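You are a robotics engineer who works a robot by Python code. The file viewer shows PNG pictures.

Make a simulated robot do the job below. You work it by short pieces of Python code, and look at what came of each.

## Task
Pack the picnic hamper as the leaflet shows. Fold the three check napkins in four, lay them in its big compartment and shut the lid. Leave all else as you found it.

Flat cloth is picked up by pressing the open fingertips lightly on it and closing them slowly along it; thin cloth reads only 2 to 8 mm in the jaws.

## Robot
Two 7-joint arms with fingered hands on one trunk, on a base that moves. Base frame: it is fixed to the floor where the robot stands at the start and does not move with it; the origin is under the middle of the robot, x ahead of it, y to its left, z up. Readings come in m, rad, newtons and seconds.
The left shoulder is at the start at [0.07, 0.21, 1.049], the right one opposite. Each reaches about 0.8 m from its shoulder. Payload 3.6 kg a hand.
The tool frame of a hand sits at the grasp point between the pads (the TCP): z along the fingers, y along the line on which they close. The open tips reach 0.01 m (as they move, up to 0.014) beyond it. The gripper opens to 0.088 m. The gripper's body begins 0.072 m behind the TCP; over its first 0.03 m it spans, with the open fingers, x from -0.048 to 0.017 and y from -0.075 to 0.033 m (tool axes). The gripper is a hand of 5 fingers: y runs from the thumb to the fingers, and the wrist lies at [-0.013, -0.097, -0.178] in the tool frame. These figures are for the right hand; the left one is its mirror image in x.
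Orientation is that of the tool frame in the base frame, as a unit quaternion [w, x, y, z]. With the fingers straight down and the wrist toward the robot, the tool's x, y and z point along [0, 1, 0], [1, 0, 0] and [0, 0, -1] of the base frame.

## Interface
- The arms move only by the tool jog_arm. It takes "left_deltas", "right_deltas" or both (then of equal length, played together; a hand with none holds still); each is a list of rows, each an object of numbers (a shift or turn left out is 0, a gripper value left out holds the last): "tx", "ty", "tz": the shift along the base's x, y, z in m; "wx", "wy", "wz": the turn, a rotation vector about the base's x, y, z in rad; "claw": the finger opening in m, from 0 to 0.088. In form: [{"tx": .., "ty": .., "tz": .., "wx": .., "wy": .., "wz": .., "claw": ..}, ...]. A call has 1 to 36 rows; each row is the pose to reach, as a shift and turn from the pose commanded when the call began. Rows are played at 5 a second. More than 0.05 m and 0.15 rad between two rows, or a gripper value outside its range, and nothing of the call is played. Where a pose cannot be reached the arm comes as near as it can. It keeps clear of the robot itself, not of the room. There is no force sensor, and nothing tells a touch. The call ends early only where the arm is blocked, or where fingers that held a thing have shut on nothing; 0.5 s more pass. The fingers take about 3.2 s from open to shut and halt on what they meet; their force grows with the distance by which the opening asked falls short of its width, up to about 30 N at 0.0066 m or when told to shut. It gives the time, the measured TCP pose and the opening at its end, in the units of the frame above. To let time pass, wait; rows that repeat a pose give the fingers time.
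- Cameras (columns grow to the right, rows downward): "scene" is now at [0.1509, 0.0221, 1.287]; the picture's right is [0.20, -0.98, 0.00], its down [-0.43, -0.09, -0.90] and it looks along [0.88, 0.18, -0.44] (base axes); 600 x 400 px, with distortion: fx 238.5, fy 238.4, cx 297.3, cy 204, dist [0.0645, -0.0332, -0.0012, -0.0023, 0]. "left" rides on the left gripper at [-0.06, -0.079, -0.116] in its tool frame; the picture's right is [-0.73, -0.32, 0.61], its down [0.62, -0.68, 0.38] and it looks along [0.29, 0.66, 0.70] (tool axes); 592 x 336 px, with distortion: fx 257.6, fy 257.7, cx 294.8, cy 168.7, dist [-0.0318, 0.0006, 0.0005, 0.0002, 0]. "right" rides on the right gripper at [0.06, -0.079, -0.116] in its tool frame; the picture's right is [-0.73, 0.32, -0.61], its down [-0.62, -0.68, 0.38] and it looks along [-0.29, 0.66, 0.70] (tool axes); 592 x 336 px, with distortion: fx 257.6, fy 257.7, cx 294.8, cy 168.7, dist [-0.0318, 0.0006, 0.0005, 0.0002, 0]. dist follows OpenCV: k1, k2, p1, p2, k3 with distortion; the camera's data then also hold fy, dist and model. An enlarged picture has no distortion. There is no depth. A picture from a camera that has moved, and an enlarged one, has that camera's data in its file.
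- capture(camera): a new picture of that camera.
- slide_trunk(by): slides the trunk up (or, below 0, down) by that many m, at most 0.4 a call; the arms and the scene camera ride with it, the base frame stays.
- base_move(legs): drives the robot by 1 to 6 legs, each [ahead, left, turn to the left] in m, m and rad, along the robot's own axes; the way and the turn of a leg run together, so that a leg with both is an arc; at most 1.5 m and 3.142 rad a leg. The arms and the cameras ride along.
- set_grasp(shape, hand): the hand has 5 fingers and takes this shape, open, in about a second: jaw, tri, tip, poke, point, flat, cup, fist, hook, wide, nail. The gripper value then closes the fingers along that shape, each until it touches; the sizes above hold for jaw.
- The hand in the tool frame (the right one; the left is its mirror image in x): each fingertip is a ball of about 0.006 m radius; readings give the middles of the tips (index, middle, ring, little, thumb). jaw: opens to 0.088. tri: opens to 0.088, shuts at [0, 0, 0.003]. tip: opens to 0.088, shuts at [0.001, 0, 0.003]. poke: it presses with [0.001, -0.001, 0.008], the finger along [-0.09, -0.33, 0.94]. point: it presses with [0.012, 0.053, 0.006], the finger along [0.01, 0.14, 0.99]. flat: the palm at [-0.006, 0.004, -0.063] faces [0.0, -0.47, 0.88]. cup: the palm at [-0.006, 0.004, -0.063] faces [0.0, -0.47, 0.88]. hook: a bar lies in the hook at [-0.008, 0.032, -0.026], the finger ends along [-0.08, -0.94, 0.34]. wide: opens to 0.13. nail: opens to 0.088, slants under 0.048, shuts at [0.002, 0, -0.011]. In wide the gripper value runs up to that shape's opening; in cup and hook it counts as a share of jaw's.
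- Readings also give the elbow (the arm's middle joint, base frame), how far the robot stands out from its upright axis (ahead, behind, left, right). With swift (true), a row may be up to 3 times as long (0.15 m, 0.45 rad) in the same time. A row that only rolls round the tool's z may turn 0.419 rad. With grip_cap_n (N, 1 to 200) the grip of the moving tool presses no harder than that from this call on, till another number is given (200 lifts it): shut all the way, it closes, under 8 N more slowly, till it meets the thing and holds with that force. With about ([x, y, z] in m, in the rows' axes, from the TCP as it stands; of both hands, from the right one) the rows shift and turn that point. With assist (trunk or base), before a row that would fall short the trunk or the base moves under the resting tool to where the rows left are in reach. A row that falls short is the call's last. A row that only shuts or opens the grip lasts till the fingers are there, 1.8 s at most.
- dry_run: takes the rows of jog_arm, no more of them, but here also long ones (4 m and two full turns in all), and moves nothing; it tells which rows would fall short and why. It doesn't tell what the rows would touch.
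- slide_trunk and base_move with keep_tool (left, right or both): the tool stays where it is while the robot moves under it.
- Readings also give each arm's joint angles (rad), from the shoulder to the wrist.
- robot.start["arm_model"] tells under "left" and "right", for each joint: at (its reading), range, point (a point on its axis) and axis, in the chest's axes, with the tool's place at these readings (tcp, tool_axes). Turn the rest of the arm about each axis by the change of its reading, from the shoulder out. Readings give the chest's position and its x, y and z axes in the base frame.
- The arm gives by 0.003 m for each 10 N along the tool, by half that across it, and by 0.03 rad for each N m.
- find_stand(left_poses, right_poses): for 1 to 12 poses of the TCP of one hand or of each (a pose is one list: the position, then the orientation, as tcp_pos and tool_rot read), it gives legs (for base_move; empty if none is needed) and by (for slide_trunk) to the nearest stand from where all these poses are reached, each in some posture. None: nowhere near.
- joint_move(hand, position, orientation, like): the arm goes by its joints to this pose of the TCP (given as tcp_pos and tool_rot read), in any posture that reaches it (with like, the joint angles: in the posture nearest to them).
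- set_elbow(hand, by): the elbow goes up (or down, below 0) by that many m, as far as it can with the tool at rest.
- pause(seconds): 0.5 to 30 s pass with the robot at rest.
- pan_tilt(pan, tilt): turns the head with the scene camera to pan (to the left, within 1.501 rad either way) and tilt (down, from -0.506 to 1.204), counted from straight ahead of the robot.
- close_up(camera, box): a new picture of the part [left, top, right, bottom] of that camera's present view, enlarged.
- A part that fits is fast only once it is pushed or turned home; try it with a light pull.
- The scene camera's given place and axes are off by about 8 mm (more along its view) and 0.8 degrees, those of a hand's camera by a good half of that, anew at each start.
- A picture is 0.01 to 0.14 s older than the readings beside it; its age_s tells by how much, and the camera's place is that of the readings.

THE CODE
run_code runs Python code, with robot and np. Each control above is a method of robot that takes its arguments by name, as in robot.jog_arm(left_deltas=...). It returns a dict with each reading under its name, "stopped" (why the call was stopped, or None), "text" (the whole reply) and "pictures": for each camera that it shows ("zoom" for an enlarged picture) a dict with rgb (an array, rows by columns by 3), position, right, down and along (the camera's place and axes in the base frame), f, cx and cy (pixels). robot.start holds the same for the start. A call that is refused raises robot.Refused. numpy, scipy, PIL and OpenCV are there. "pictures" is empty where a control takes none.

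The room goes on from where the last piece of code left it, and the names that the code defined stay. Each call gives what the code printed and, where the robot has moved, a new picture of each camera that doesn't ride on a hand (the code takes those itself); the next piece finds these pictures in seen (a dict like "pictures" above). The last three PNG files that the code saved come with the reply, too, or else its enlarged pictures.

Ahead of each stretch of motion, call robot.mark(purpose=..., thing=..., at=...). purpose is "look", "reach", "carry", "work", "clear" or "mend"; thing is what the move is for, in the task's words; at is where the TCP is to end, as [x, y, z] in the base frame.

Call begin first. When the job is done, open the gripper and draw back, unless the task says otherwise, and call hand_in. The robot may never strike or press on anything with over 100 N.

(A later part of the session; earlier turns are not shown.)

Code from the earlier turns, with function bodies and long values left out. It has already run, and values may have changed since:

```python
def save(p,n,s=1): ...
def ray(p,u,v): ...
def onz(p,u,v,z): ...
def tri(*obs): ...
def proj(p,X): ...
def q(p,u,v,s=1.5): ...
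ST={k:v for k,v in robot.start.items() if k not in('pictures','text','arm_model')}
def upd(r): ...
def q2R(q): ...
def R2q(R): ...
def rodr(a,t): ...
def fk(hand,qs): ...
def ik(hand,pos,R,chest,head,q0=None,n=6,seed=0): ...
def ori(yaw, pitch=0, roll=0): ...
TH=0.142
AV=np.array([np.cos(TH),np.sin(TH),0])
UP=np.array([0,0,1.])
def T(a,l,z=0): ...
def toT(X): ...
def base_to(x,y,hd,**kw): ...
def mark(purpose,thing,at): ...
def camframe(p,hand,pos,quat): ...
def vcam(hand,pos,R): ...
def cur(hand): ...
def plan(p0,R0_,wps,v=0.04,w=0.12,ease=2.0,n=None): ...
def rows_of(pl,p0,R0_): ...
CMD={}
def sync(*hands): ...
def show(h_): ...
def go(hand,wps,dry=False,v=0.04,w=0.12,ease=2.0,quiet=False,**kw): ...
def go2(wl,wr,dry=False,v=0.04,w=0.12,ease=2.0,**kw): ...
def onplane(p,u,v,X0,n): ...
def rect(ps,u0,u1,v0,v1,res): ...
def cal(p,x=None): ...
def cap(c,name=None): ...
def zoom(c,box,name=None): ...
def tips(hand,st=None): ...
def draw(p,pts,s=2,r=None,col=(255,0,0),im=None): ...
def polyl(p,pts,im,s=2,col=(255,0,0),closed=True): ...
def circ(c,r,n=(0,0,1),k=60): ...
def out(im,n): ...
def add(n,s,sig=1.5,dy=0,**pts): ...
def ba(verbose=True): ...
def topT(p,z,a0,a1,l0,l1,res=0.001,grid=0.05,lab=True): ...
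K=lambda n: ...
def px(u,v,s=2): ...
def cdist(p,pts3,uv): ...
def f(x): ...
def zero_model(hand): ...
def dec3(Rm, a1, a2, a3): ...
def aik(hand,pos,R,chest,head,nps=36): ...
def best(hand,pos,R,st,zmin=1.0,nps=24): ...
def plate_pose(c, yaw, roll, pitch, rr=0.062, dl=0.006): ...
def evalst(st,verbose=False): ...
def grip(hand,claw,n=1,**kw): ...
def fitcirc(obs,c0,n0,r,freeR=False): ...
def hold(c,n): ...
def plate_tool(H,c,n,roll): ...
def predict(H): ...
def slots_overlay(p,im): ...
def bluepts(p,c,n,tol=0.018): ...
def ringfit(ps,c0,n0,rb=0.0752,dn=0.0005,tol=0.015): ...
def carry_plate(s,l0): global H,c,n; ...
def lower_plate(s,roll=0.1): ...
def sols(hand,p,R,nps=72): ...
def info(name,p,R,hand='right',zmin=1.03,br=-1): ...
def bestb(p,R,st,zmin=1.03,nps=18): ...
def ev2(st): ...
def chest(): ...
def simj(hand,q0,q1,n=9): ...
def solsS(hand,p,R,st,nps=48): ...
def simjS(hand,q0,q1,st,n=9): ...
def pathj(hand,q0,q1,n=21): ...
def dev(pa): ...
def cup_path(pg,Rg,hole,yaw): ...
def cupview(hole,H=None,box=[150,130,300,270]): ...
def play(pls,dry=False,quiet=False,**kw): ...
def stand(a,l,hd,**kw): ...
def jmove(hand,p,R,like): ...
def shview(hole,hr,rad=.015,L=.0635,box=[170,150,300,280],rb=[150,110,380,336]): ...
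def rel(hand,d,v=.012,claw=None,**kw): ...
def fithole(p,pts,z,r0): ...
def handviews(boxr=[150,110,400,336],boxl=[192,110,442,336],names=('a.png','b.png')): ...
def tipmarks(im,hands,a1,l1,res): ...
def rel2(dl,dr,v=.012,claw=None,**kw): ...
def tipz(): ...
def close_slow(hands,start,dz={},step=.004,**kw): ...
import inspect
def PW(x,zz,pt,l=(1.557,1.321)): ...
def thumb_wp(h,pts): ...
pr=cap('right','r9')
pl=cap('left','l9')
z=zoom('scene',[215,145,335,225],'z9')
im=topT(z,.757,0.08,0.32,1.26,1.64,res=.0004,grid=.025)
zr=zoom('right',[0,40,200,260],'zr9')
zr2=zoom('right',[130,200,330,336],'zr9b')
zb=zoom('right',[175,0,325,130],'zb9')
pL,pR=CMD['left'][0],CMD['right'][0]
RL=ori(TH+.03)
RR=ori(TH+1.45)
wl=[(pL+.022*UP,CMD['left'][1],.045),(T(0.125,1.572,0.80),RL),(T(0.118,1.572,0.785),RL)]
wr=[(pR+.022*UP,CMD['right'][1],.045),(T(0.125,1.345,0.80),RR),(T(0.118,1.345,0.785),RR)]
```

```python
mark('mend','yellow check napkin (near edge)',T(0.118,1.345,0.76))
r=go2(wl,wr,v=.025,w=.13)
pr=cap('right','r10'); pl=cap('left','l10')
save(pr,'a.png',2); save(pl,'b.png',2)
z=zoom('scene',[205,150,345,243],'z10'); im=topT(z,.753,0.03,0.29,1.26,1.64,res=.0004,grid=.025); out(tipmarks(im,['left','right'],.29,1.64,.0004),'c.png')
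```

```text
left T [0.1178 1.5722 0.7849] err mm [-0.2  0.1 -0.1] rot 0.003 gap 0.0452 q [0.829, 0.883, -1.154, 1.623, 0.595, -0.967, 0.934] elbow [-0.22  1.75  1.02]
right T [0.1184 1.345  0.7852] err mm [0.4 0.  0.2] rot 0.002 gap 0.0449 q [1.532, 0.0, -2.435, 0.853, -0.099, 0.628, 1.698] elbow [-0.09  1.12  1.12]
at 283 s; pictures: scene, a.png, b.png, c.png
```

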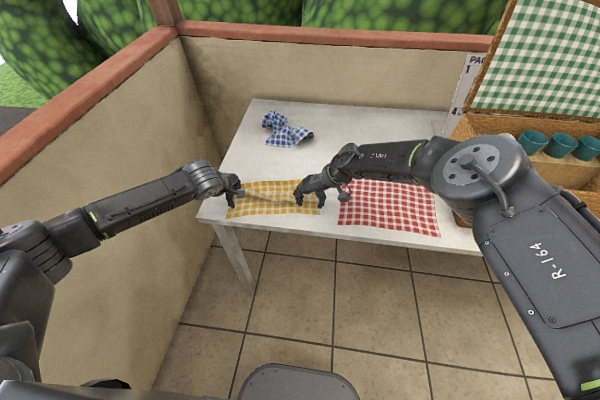

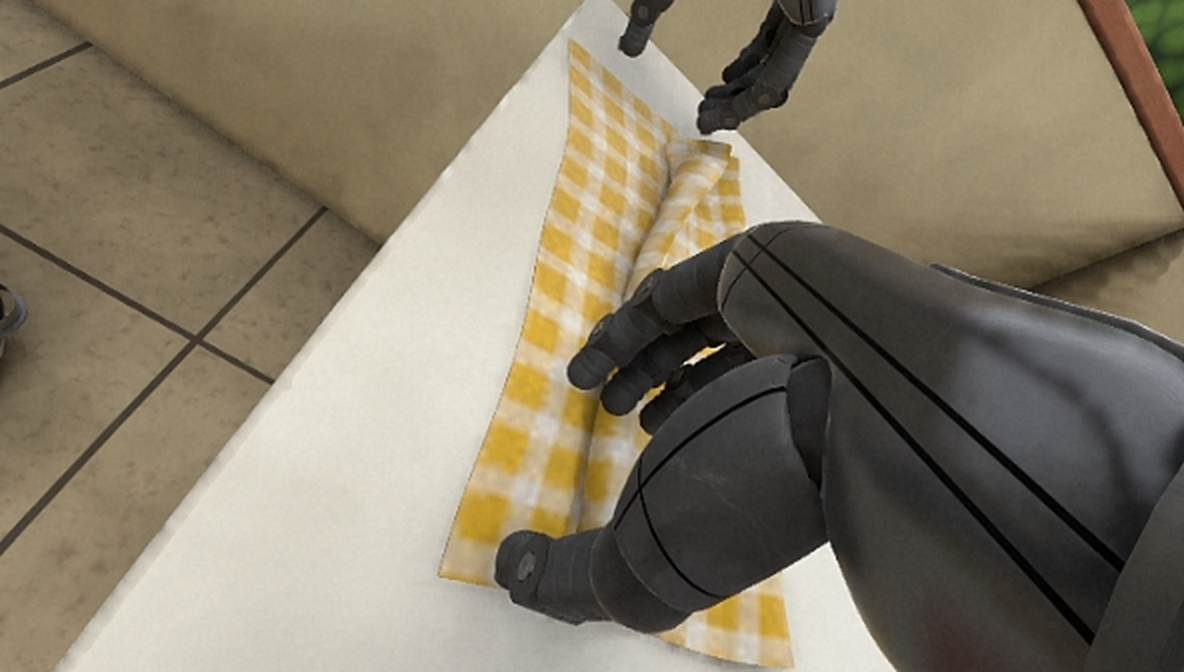

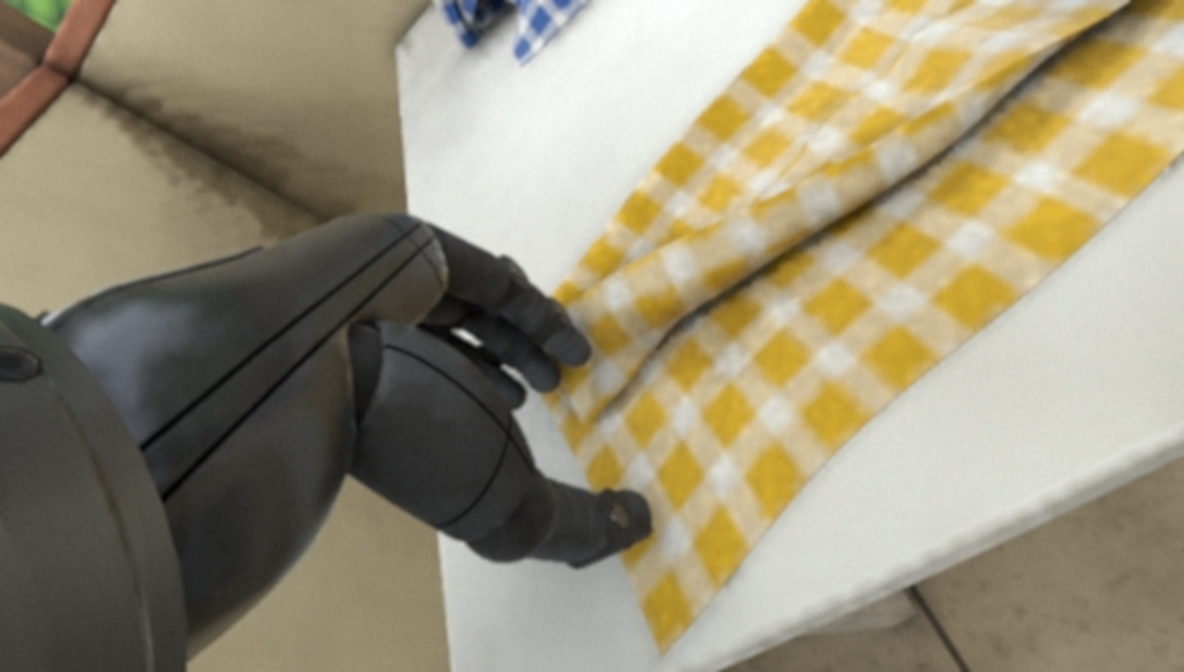

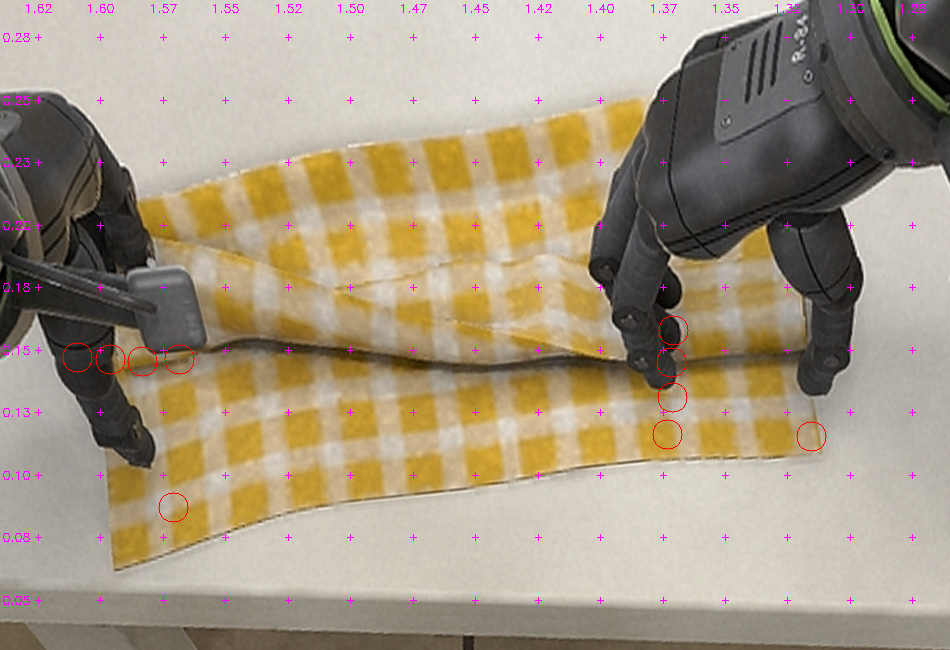

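```python
def close_drift(hands,start,drift={},step=.004,**kw):
    cs=[c for c in np.arange(start-step,0.0115,-step)]+[0,0,0]
    eff=[c for c in cs[:-3]]+[0.007,0.003,0.003]
    pls={h_:[(CMD[h_][0]+drift.get(h_,0)*(start-e)/2*CMD[h_][1].apply([0,1,0]),CMD[h_][1],float(c)) for c,e in zip(cs,eff)] for h_ in hands}
    r=play(pls,**kw); return r
RL=ori(TH+.15); RR=ori(TH+1.50)
r=go2([(T(0.106,1.566,0.770),RL),(T(0.106,1.566,0.758),RL)],[(T(0.116,1.347,0.770),RR),(T(0.116,1.347,0.759),RR)],v=.012)
for h in('left','right'): print(h,[np.round(toT(t),4).tolist() for t in tips(h)])
if r['ok']:
    r=close_drift(['left','right'],.045,{'right':1},grip_cap_n=20)
pr=cap('right','r11'); pl=cap('left','l11')
handviews()
z=zoom('scene',[205,150,345,243],'z11'); im=topT(z,.753,0.03,0.29,1.26,1.64,res=.0004,grid=.025); out(tipmarks(im,['left','right'],.29,1.64,.0004),'c.png')
```

```text
left T [0.1056 1.5658 0.7597] err mm [-0.4 -0.2  1.7] rot 0.006 gap 0.0452 q [0.766, 0.841, -1.147, 1.625, 0.468, -1.025, 1.105] elbow [-0.22  1.74  1.  ]
right T [0.1162 1.3473 0.7607] err mm [0.2 0.3 1.7] rot 0.005 gap 0.0449 q [1.415, -0.021, -2.342, 0.703, -0.22, 0.714, 1.672] elbow [-0.1   1.13  1.09]
left [[0.1342, 1.5653, 0.7563], [0.1319, 1.5796, 0.7568], [0.1313, 1.5924, 0.7604], [0.1303, 1.6057, 0.7705], [0.0752, 1.5608, 0.7579]]
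right [[0.1126, 1.3753, 0.7585], [0.1272, 1.374, 0.7575], [0.1412, 1.375, 0.7609], [0.1541, 1.3751, 0.7702], [0.1148, 1.3174, 0.759]]
left T [0.1058 1.566  0.7604] err mm [-0.2 -0.   2.4] rot 0.006 gap 0.0 q [0.766, 0.841, -1.147, 1.625, 0.469, -1.025, 1.103] elbow [-0.22  1.74  1.  ]
right T [0.1174 1.3678 0.7599] err mm [-0.1 -0.2  0.9] rot 0.002 gap 0.0065 q [1.314, -0.038, -2.059, 0.607, -0.597, 0.778, 1.817] elbow [-0.11  1.14  1.07]
at 291 s; pictures: scene, a.png, b.png, c.png
```

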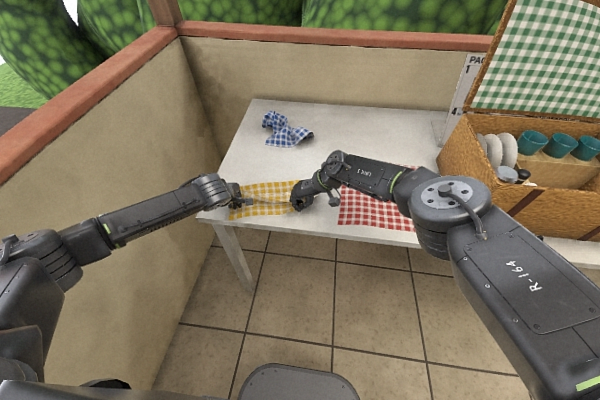

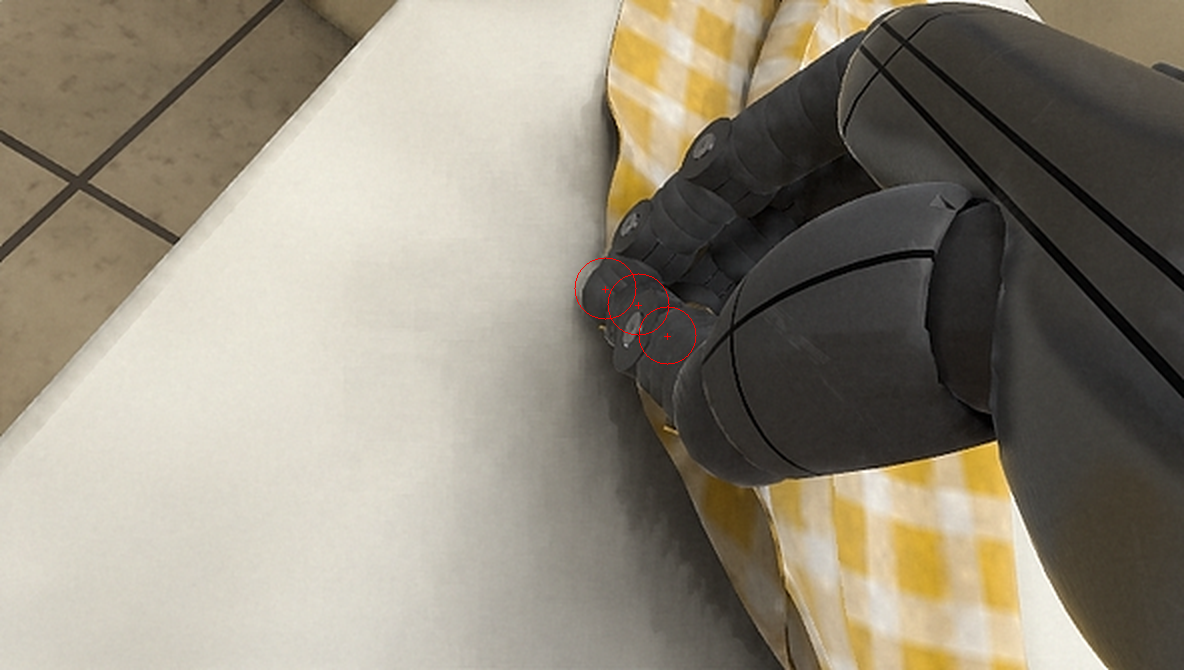

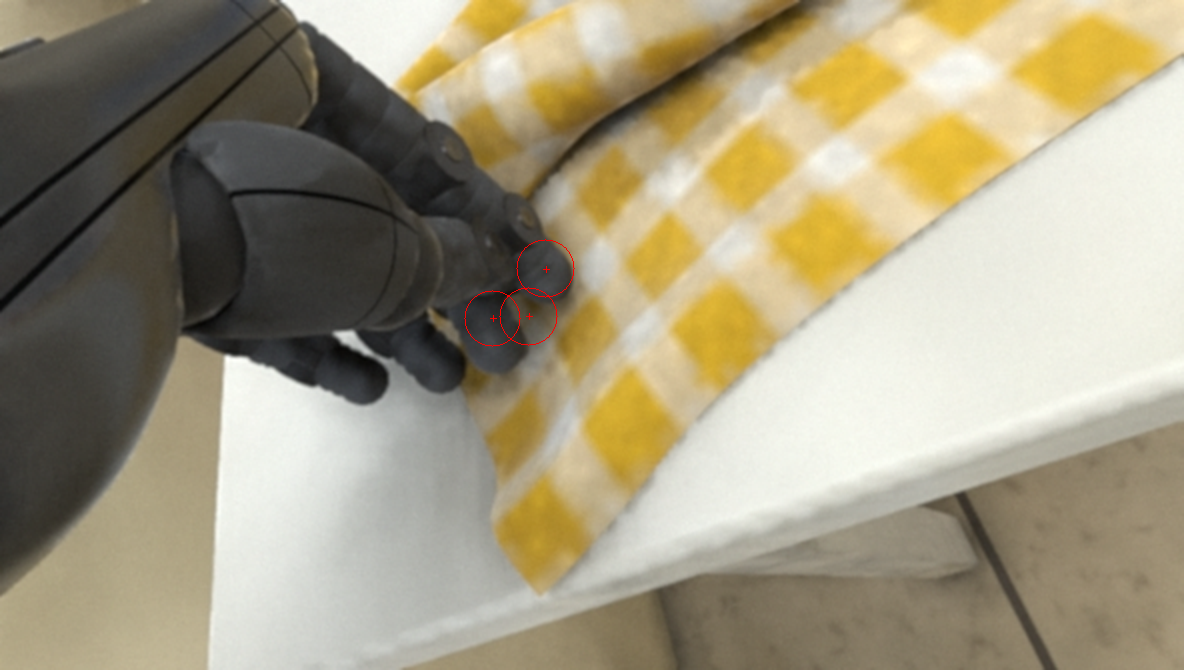

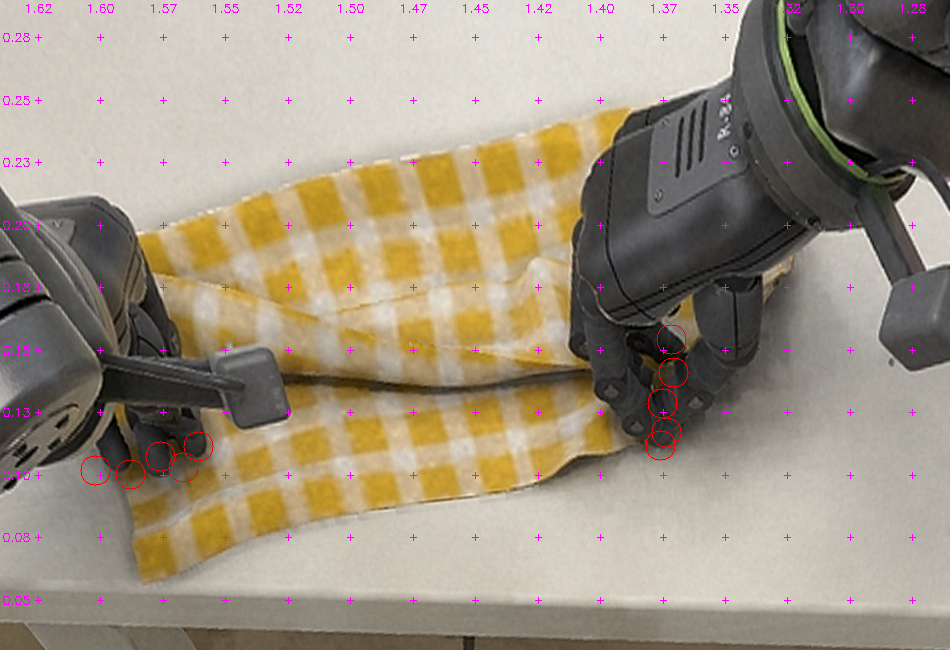

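```python
for h in('left','right'):
    print(h,[np.round(toT(t),4).tolist() for t in tips(h)])
    p_,R_=cur(h)[:2]; print('  tool',[np.round(R_.inv().apply(t-p_),4).tolist() for t in tips(h)])
zl=zoom('left',[240,180,360,290],'zl11'); out(draw(zl,tips('left'),r=.006),'a.png')
zs=zoom('scene',[280,180,340,220],'zs11'); out(draw(zs,tips('right'),r=.006),'b.png')
save(pl,'c.png',2)
```

```text
left [[0.1115, 1.5604, 0.7561], [0.1074, 1.5757, 0.7564], [0.1, 1.5879, 0.7606], [0.1018, 1.6019, 0.7702], [0.1032, 1.5666, 0.757]]
  tool [[-0.0063, 0.0048, 0.0043], [0.0094, 0.003, 0.004], [0.0225, -0.0025, -0.0003], [0.0361, 0.0013, -0.0099], [0.001, -0.0025, 0.0034]]
right [[0.1117, 1.3758, 0.7583], [0.1286, 1.3752, 0.7577], [0.1411, 1.3706, 0.7594], [0.154, 1.3715, 0.7697], [0.1169, 1.3735, 0.7636]]
  tool [[0.0062, 0.0076, 0.0016], [-0.0107, 0.0082, 0.0022], [-0.0235, 0.0045, 0.0005], [-0.0363, 0.0063, -0.0098], [0.0009, 0.0057, -0.0037]]
at 294 s; pictures: a.png, b.png, c.png
```

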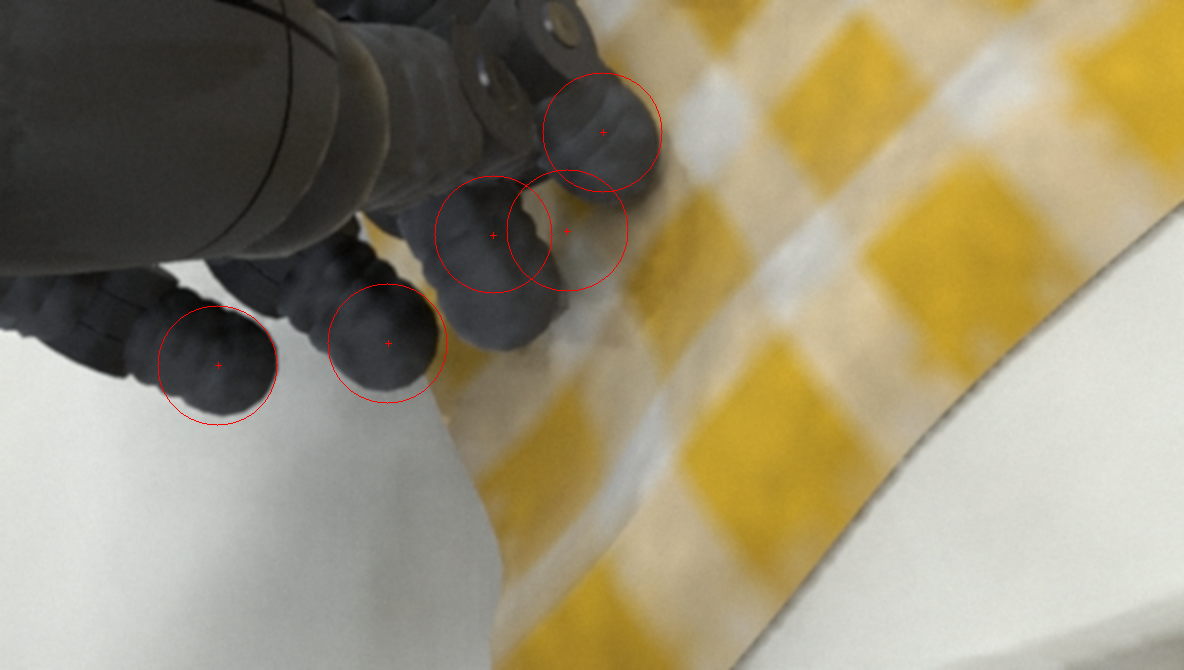

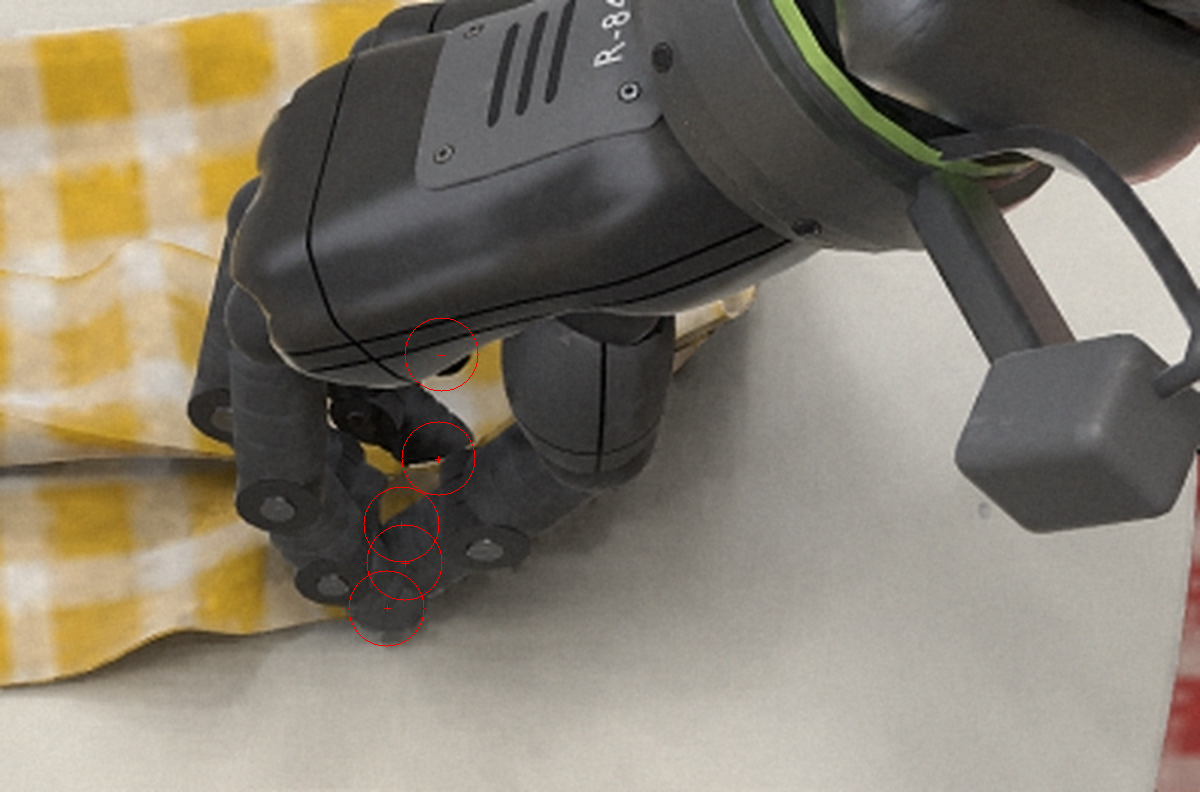

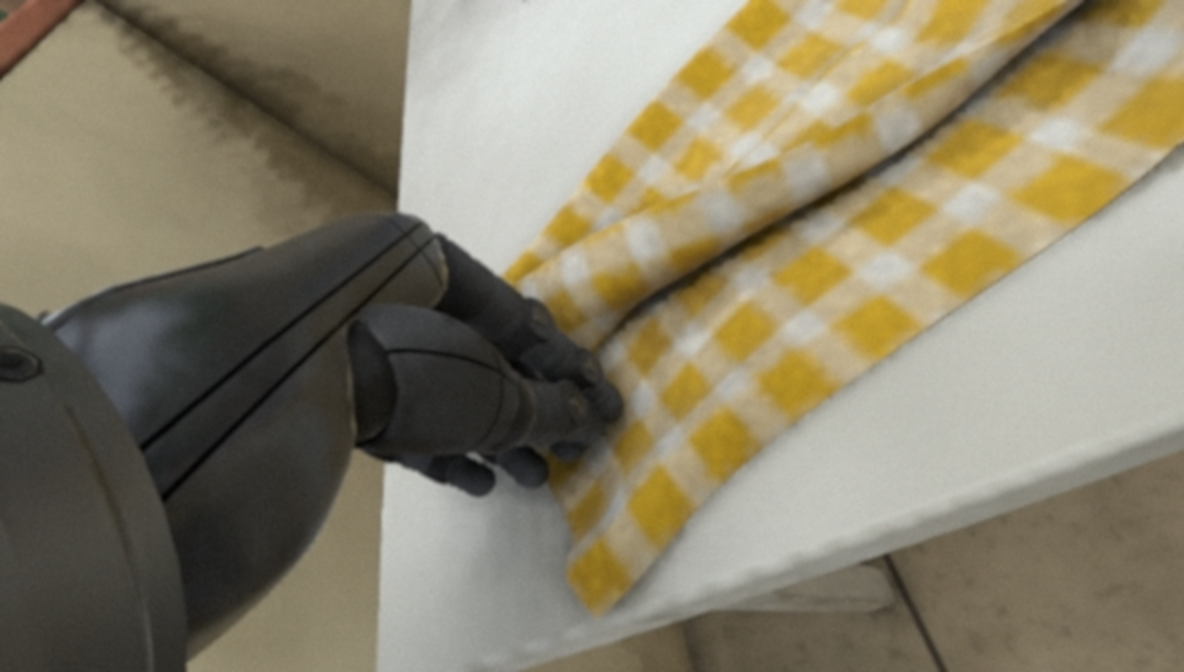

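```python
r=robot.capture(camera='right'); print([k for k in r.keys()]); print(r['text'][:1500])
upd(r)
for h in('left','right'):
    p_,R_=cur(h)[:2]; print(h,ST[h+'_finger_gap'],[np.round(R_.inv().apply(t-p_),4).tolist() for t in tips(h)])
zr=zoom('right',[240,180,360,290],'zr11'); out(draw(zr,tips('right'),r=.006),'a.png')
zl=zoom('left',[470,0,592,200],'zl11b'); save(zl,'b.png',2)
```

```text
['stopped', 'text', 'taken', 'pictures']
taken
left 0.0 [[-0.0063, 0.0048, 0.0043], [0.0094, 0.003, 0.004], [0.0225, -0.0025, -0.0003], [0.0361, 0.0013, -0.0099], [0.001, -0.0025, 0.0034]]
right 0.0065 [[0.0062, 0.0076, 0.0016], [-0.0107, 0.0082, 0.0022], [-0.0235, 0.0045, 0.0005], [-0.0363, 0.0063, -0.0098], [0.0009, 0.0057, -0.0037]]
at 298 s; pictures: a.png, b.png
```

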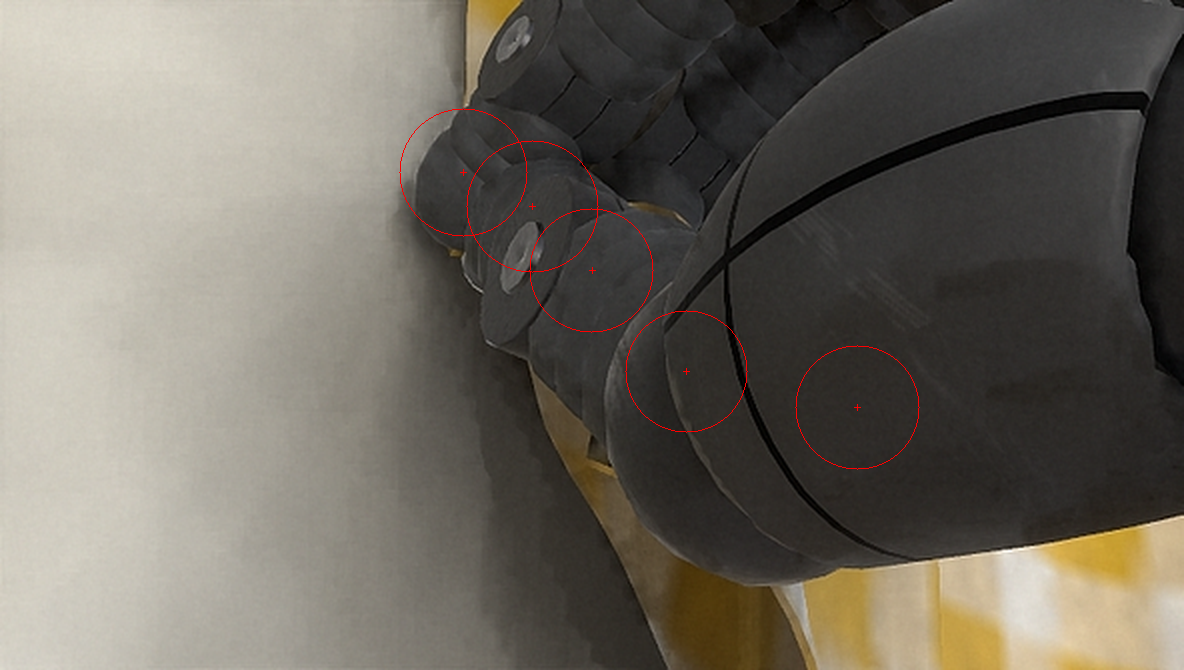

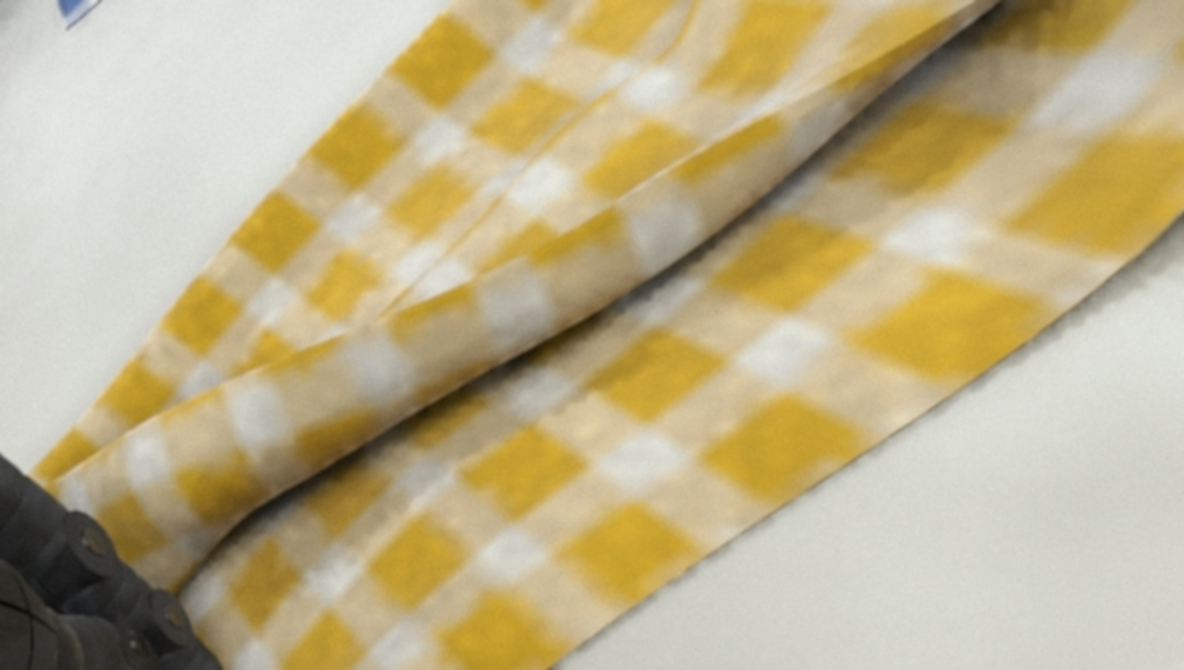

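```python
RL=ori(TH+.2,.055)
mark('mend','yellow check napkin (near left corner)',T(0.104,1.560,0.76))
r=go('left',[(T(0.106,1.566,0.772),CMD['left'][1]),(T(0.104,1.560,0.774),RL,.04,.004),(T(0.104,1.560,0.770),RL,.04,.002),(T(0.104,1.560,0.758),RL,.04)],v=.012)
for h in('left','right'): print(h,ST[h+'_finger_gap'],[np.round(toT(t),4).tolist() for t in tips(h)])
zl=zoom('left',[230,170,400,320],'zl12'); out(draw(zl,tips('left'),r=.006),'a.png')
```

```text
STOPPED stopped in row 2 (left hand): the held thing left the tool; the commanded pose is now the measured one
left T [0.1057 1.5667 0.7618] err mm [0.7 6.9 3.8] rot 0.077 gap 0.0 q [0.768, 0.846, -1.145, 1.632, 0.475, -1.031, 1.101] elbow [-0.22  1.74  1.01]
left 0.0 [[0.1093, 1.5615, 0.7564], [0.0996, 1.5735, 0.7622], [0.1025, 1.5895, 0.761], [0.1017, 1.6018, 0.7715], [0.112, 1.5683, 0.7619]]
right 0.0061 [[0.1133, 1.3746, 0.7585], [0.1275, 1.3757, 0.758], [0.1409, 1.3701, 0.7608], [0.154, 1.3717, 0.7699], [0.1172, 1.3736, 0.764]]
at 300 s; pictures: scene, a.png
```

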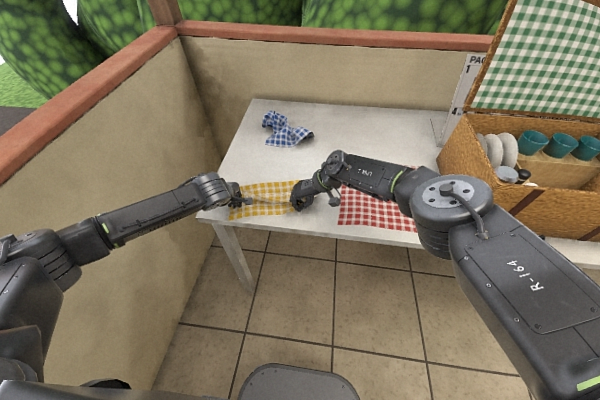

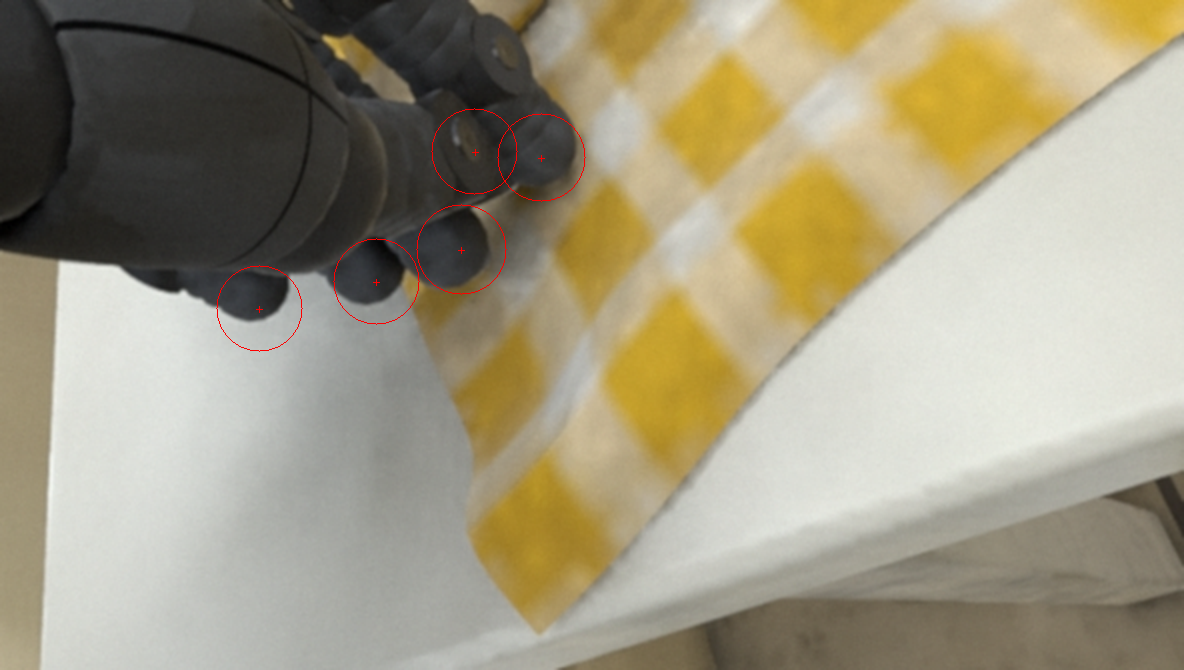

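```python
cr=CMD['right']; sync(); CMD['right']=cr
r=go('left',[(T(0.106,1.566,0.773),CMD['left'][1],.04),(T(0.104,1.560,0.774),RL,.04,.002),(T(0.104,1.560,0.770),RL,.04,.002),(T(0.104,1.560,0.758),RL,.04)],v=.012)
for h in('left','right'): print(h,ST[h+'_finger_gap'],[np.round(toT(t),4).tolist() for t in tips(h)])
zl=zoom('left',[230,170,400,320],'zl12'); out(draw(zl,tips('left'),r=.006),'a.png')
```

```text
left T [0.1036 1.56   0.7611] err mm [-0.4 -0.   3.1] rot 0.003 gap 0.0411 q [0.73, 0.827, -1.131, 1.665, 0.353, -1.072, 1.211] elbow [-0.22  1.73  1.  ]
left 0.0411 [[0.13, 1.5606, 0.7605], [0.1276, 1.5736, 0.7593], [0.1249, 1.5886, 0.7627], [0.1236, 1.6008, 0.7729], [0.0769, 1.5556, 0.7572]]
right 0.0061 [[0.1126, 1.3742, 0.7588], [0.1268, 1.3754, 0.7583], [0.1401, 1.3697, 0.7611], [0.1526, 1.3702, 0.7708], [0.1164, 1.3732, 0.7643]]
at 303 s; pictures: scene, a.png
```

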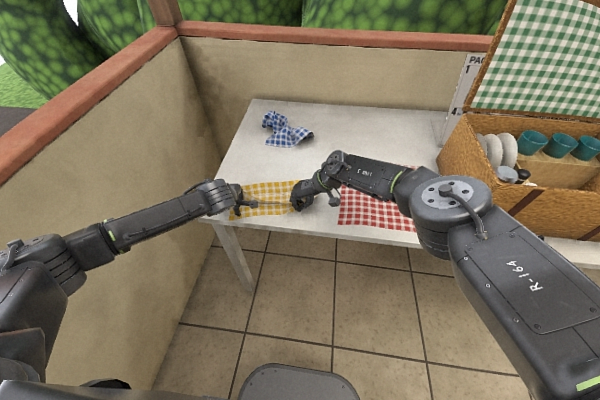

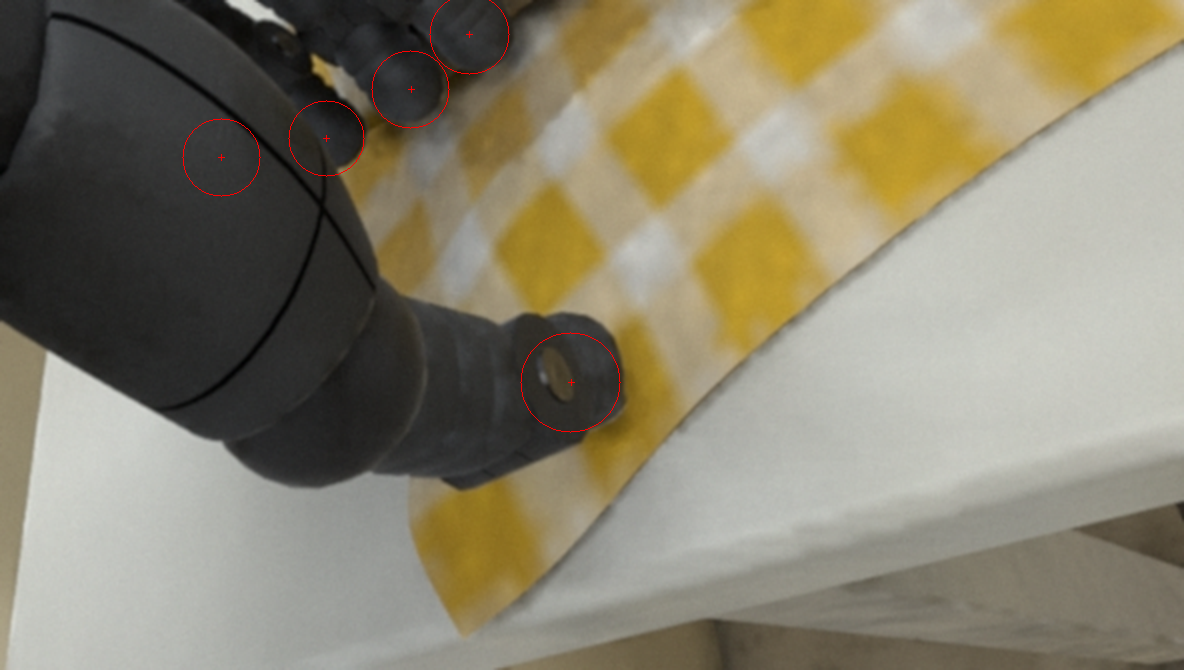

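```python
RL=ori(TH+.2,.015)
r=go('left',[(T(0.104,1.560,0.7575),RL,.04)],v=.012)
tz=[toT(t)[2] for t in tips('left')]; print(np.round(tz,4))
if abs(min(tz[:2])-tz[4])<0.0009:
    r=close_drift(['left'],.04,{},grip_cap_n=20,step=.003)
    print([np.round(toT(t),4).tolist() for t in tips('left')])
zl=zoom('left',[230,170,400,320],'zl13'); out(draw(zl,tips('left'),r=.006),'a.png')
```

```text
left T [0.1042 1.5598 0.7601] err mm [ 0.2 -0.2  2.6] rot 0.005 gap 0.0408 q [0.75, 0.817, -1.131, 1.639, 0.419, -1.086, 1.168] elbow [-0.22  1.73  1.  ]
[0.7583 0.7572 0.7606 0.7707 0.7572]
left T [0.1038 1.5601 0.7595] err mm [-0.2  0.1  2. ] rot 0.004 gap 0.0058 q [0.745, 0.819, -1.131, 1.642, 0.407, -1.082, 1.176] elbow [-0.22  1.73  1.  ]
[[0.1144, 1.5566, 0.7568], [0.1092, 1.5705, 0.7573], [0.1047, 1.5839, 0.7598], [0.1021, 1.5967, 0.769], [0.1031, 1.5579, 0.7594]]
at 310 s; pictures: scene, a.png
```

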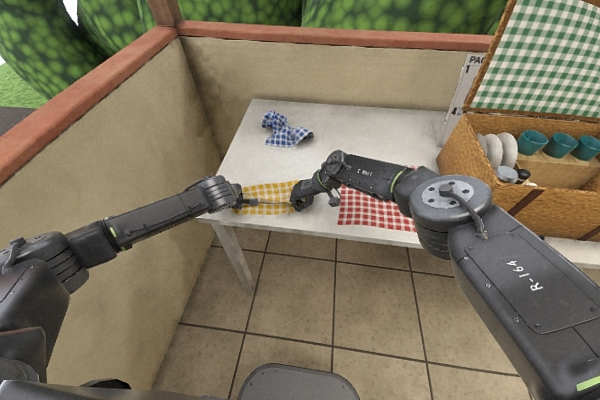

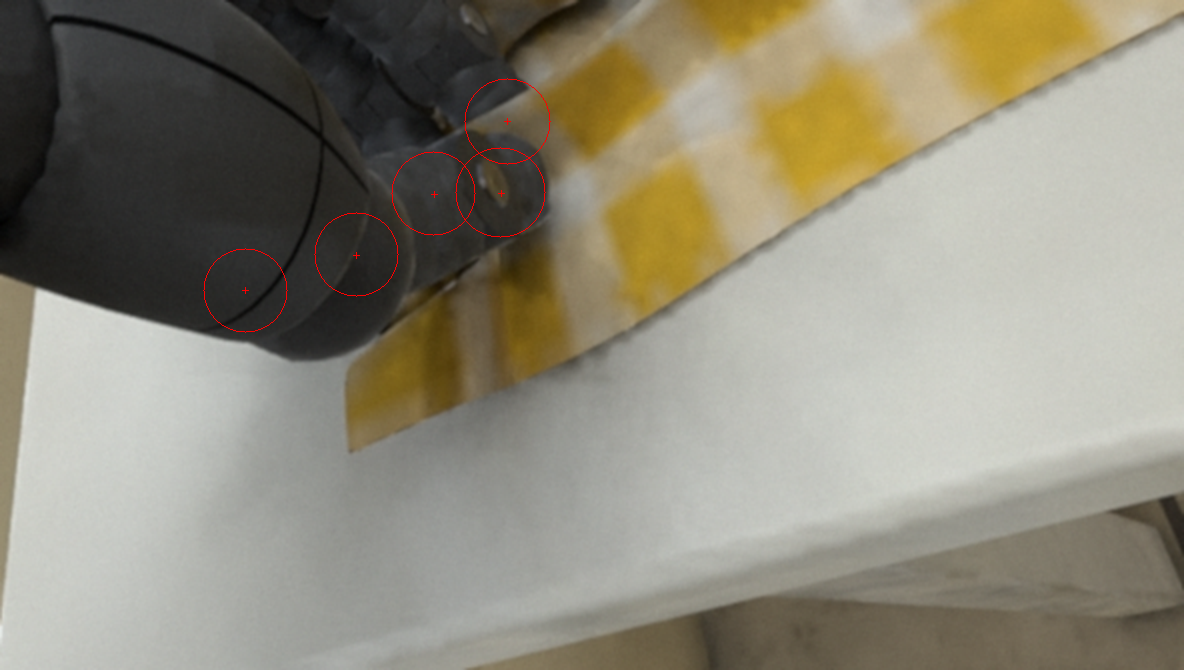

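```python
mark('work','yellow check napkin (lift to hang it smooth)',T(0.14,1.345,1.05))
RRc=CMD['right'][1]
r=go2([(T(0.106,1.560,0.785),RL),(T(0.125,1.560,0.83),ori(TH+.1,.2))],[(T(0.118,1.364,0.785),RRc),(T(0.128,1.350,0.84),ori(TH+1.35,.1))],v=.015)
pr=cap('right','r14'); pl=cap('left','l14')
save(pr,'a.png',2); save(pl,'b.png',2)
z=zoom('scene',[205,140,345,233],'z14'); save(z,'c.png',2)
```

```text
left T [0.1247 1.5603 0.83  ] err mm [-0.4  0.2  0. ] rot 0.003 gap 0.0037 q [0.792, 0.909, -1.103, 1.794, 0.332, -1.038, 1.157] elbow [-0.23  1.75  1.02]
right T [0.1281 1.3503 0.8413] err mm [0.  0.3 1.3] rot 0.006 gap 0.0044 q [1.504, 0.199, -2.019, 1.031, -0.668, 0.602, 2.082] elbow [-0.1   1.07  1.13]
at 312 s; pictures: scene, a.png, b.png, c.png
```

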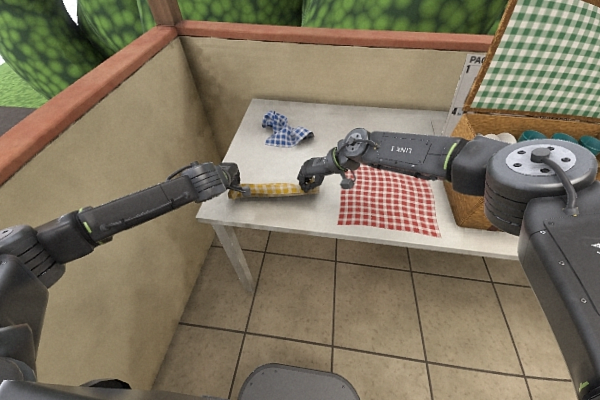

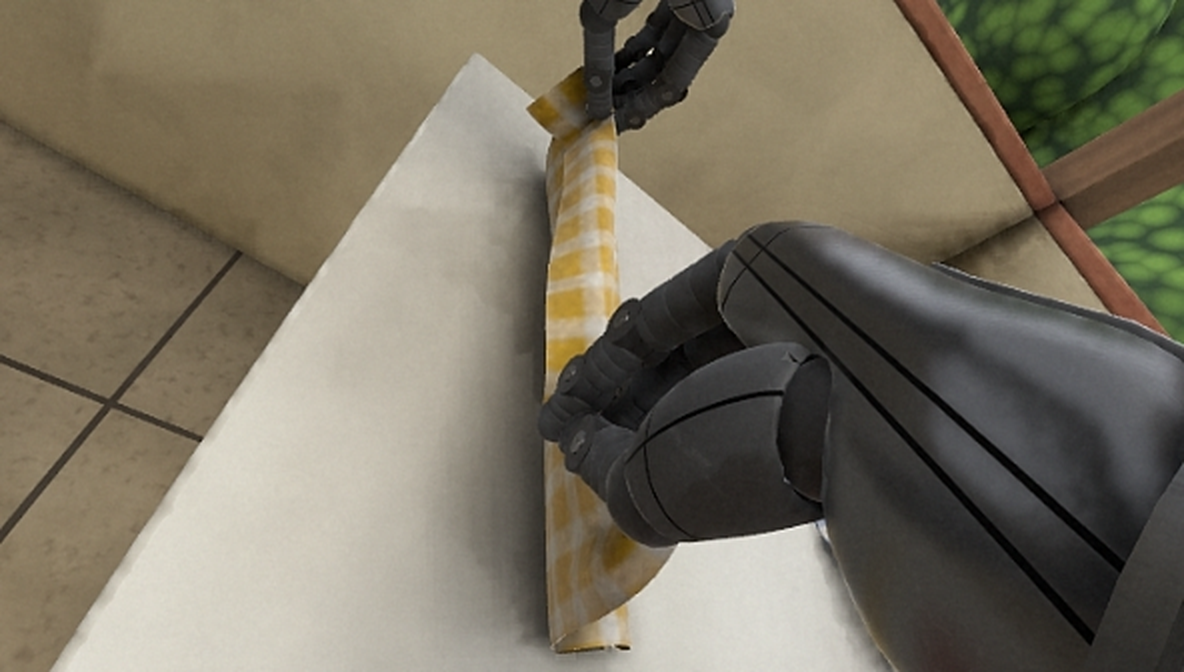

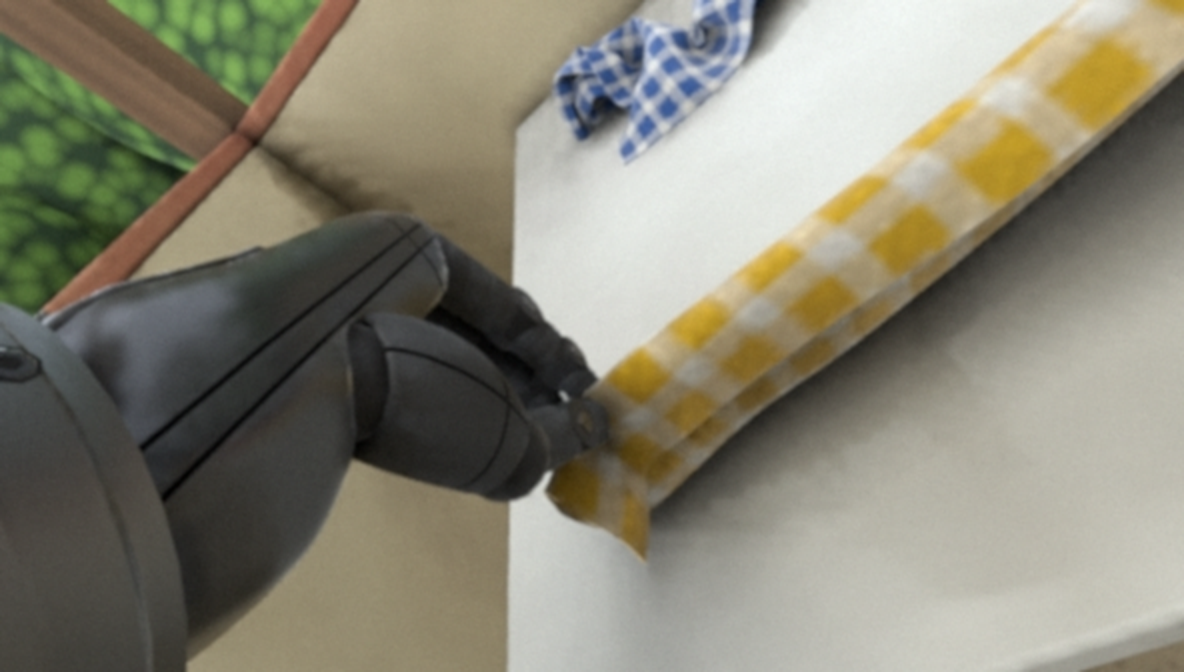

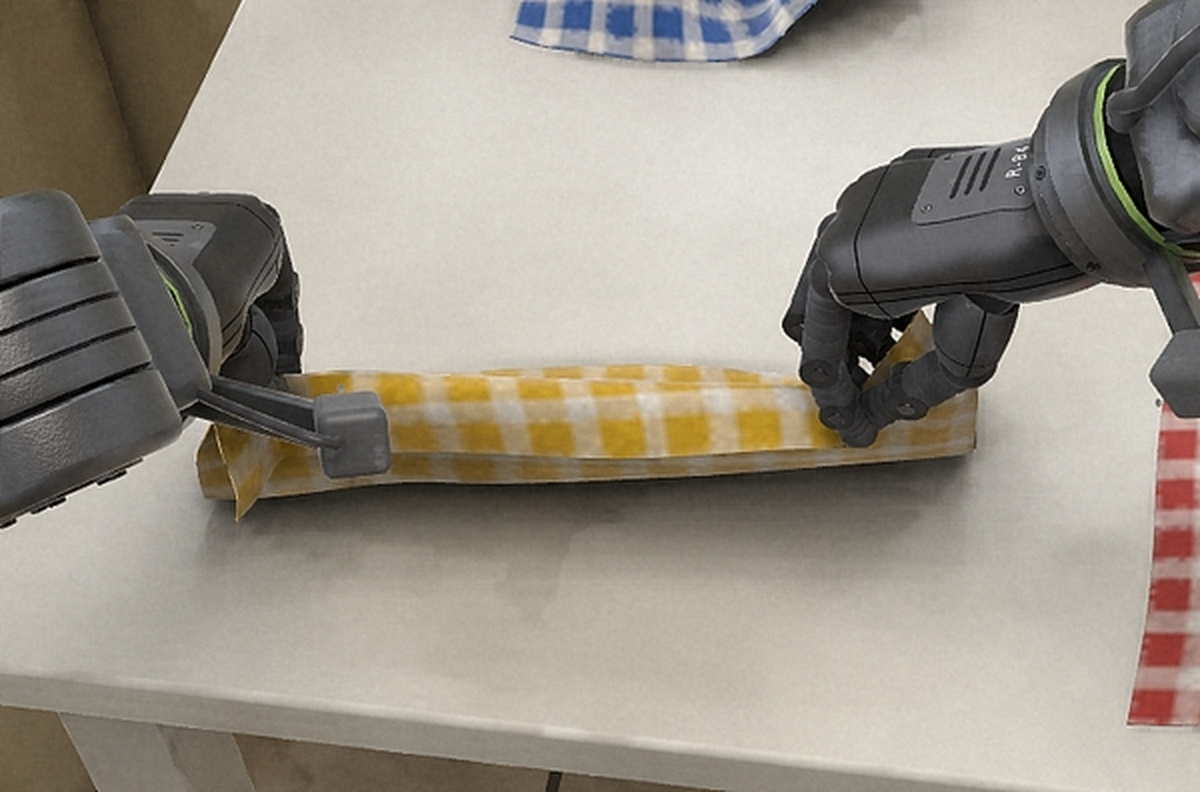

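```python
wl=[(T(0.145,1.565,1.022),ori(TH+.0,.7))]; wr=[(T(0.145,1.343,1.045),ori(TH+1.2,.45))]
r=go2(wl,wr,dry=True,v=.025)
if 'every row is in reach' in r['text']:
    r=go2(wl,wr,v=.025)
    pr=cap('right','r15'); pl=cap('left','l15')
    save(pr,'a.png',2); save(pl,'b.png',2)
    z=zoom('scene',[150,70,380,223],'z15'); save(z,'c.png',2)
```

```text
dry 11 rows: every row is in reach
left fingertips at the last pose, as now bent (base frame): [[0.612, 1.417, 1.025], [0.606, 1.429, 1.024], [0.6, 1.442, 1.023], [0.593, 1.454, 1.032], [0.6, 1.418, 1.021]]
right fingertips at the last pose, as now bent (base frame): [[0.627, 1.207, 1.047], [0.643, 1.207, 1.048], [0.656, 1.198, 1.048], [0.667, 1.192, 1.057], [0.632, 1.203, 1.051]]
left T [0.1453 1.5648 1.0218] err mm [ 0.3 -0.2 -0.2] rot 0.004 gap 0.002 q [0.855, 1.08, -0.927, 2.084, 0.096, -0.97, 1.229] elbow [-0.25  1.79  1.06]
right T [0.1451 1.3431 1.0459] err mm [0.1 0.1 0.9] rot 0.001 gap 0.002 q [1.772, 0.466, -1.871, 1.372, -0.559, 0.461, 2.227] elbow [-0.12  0.99  1.21]
at 317 s; pictures: scene, a.png, b.png, c.png
```

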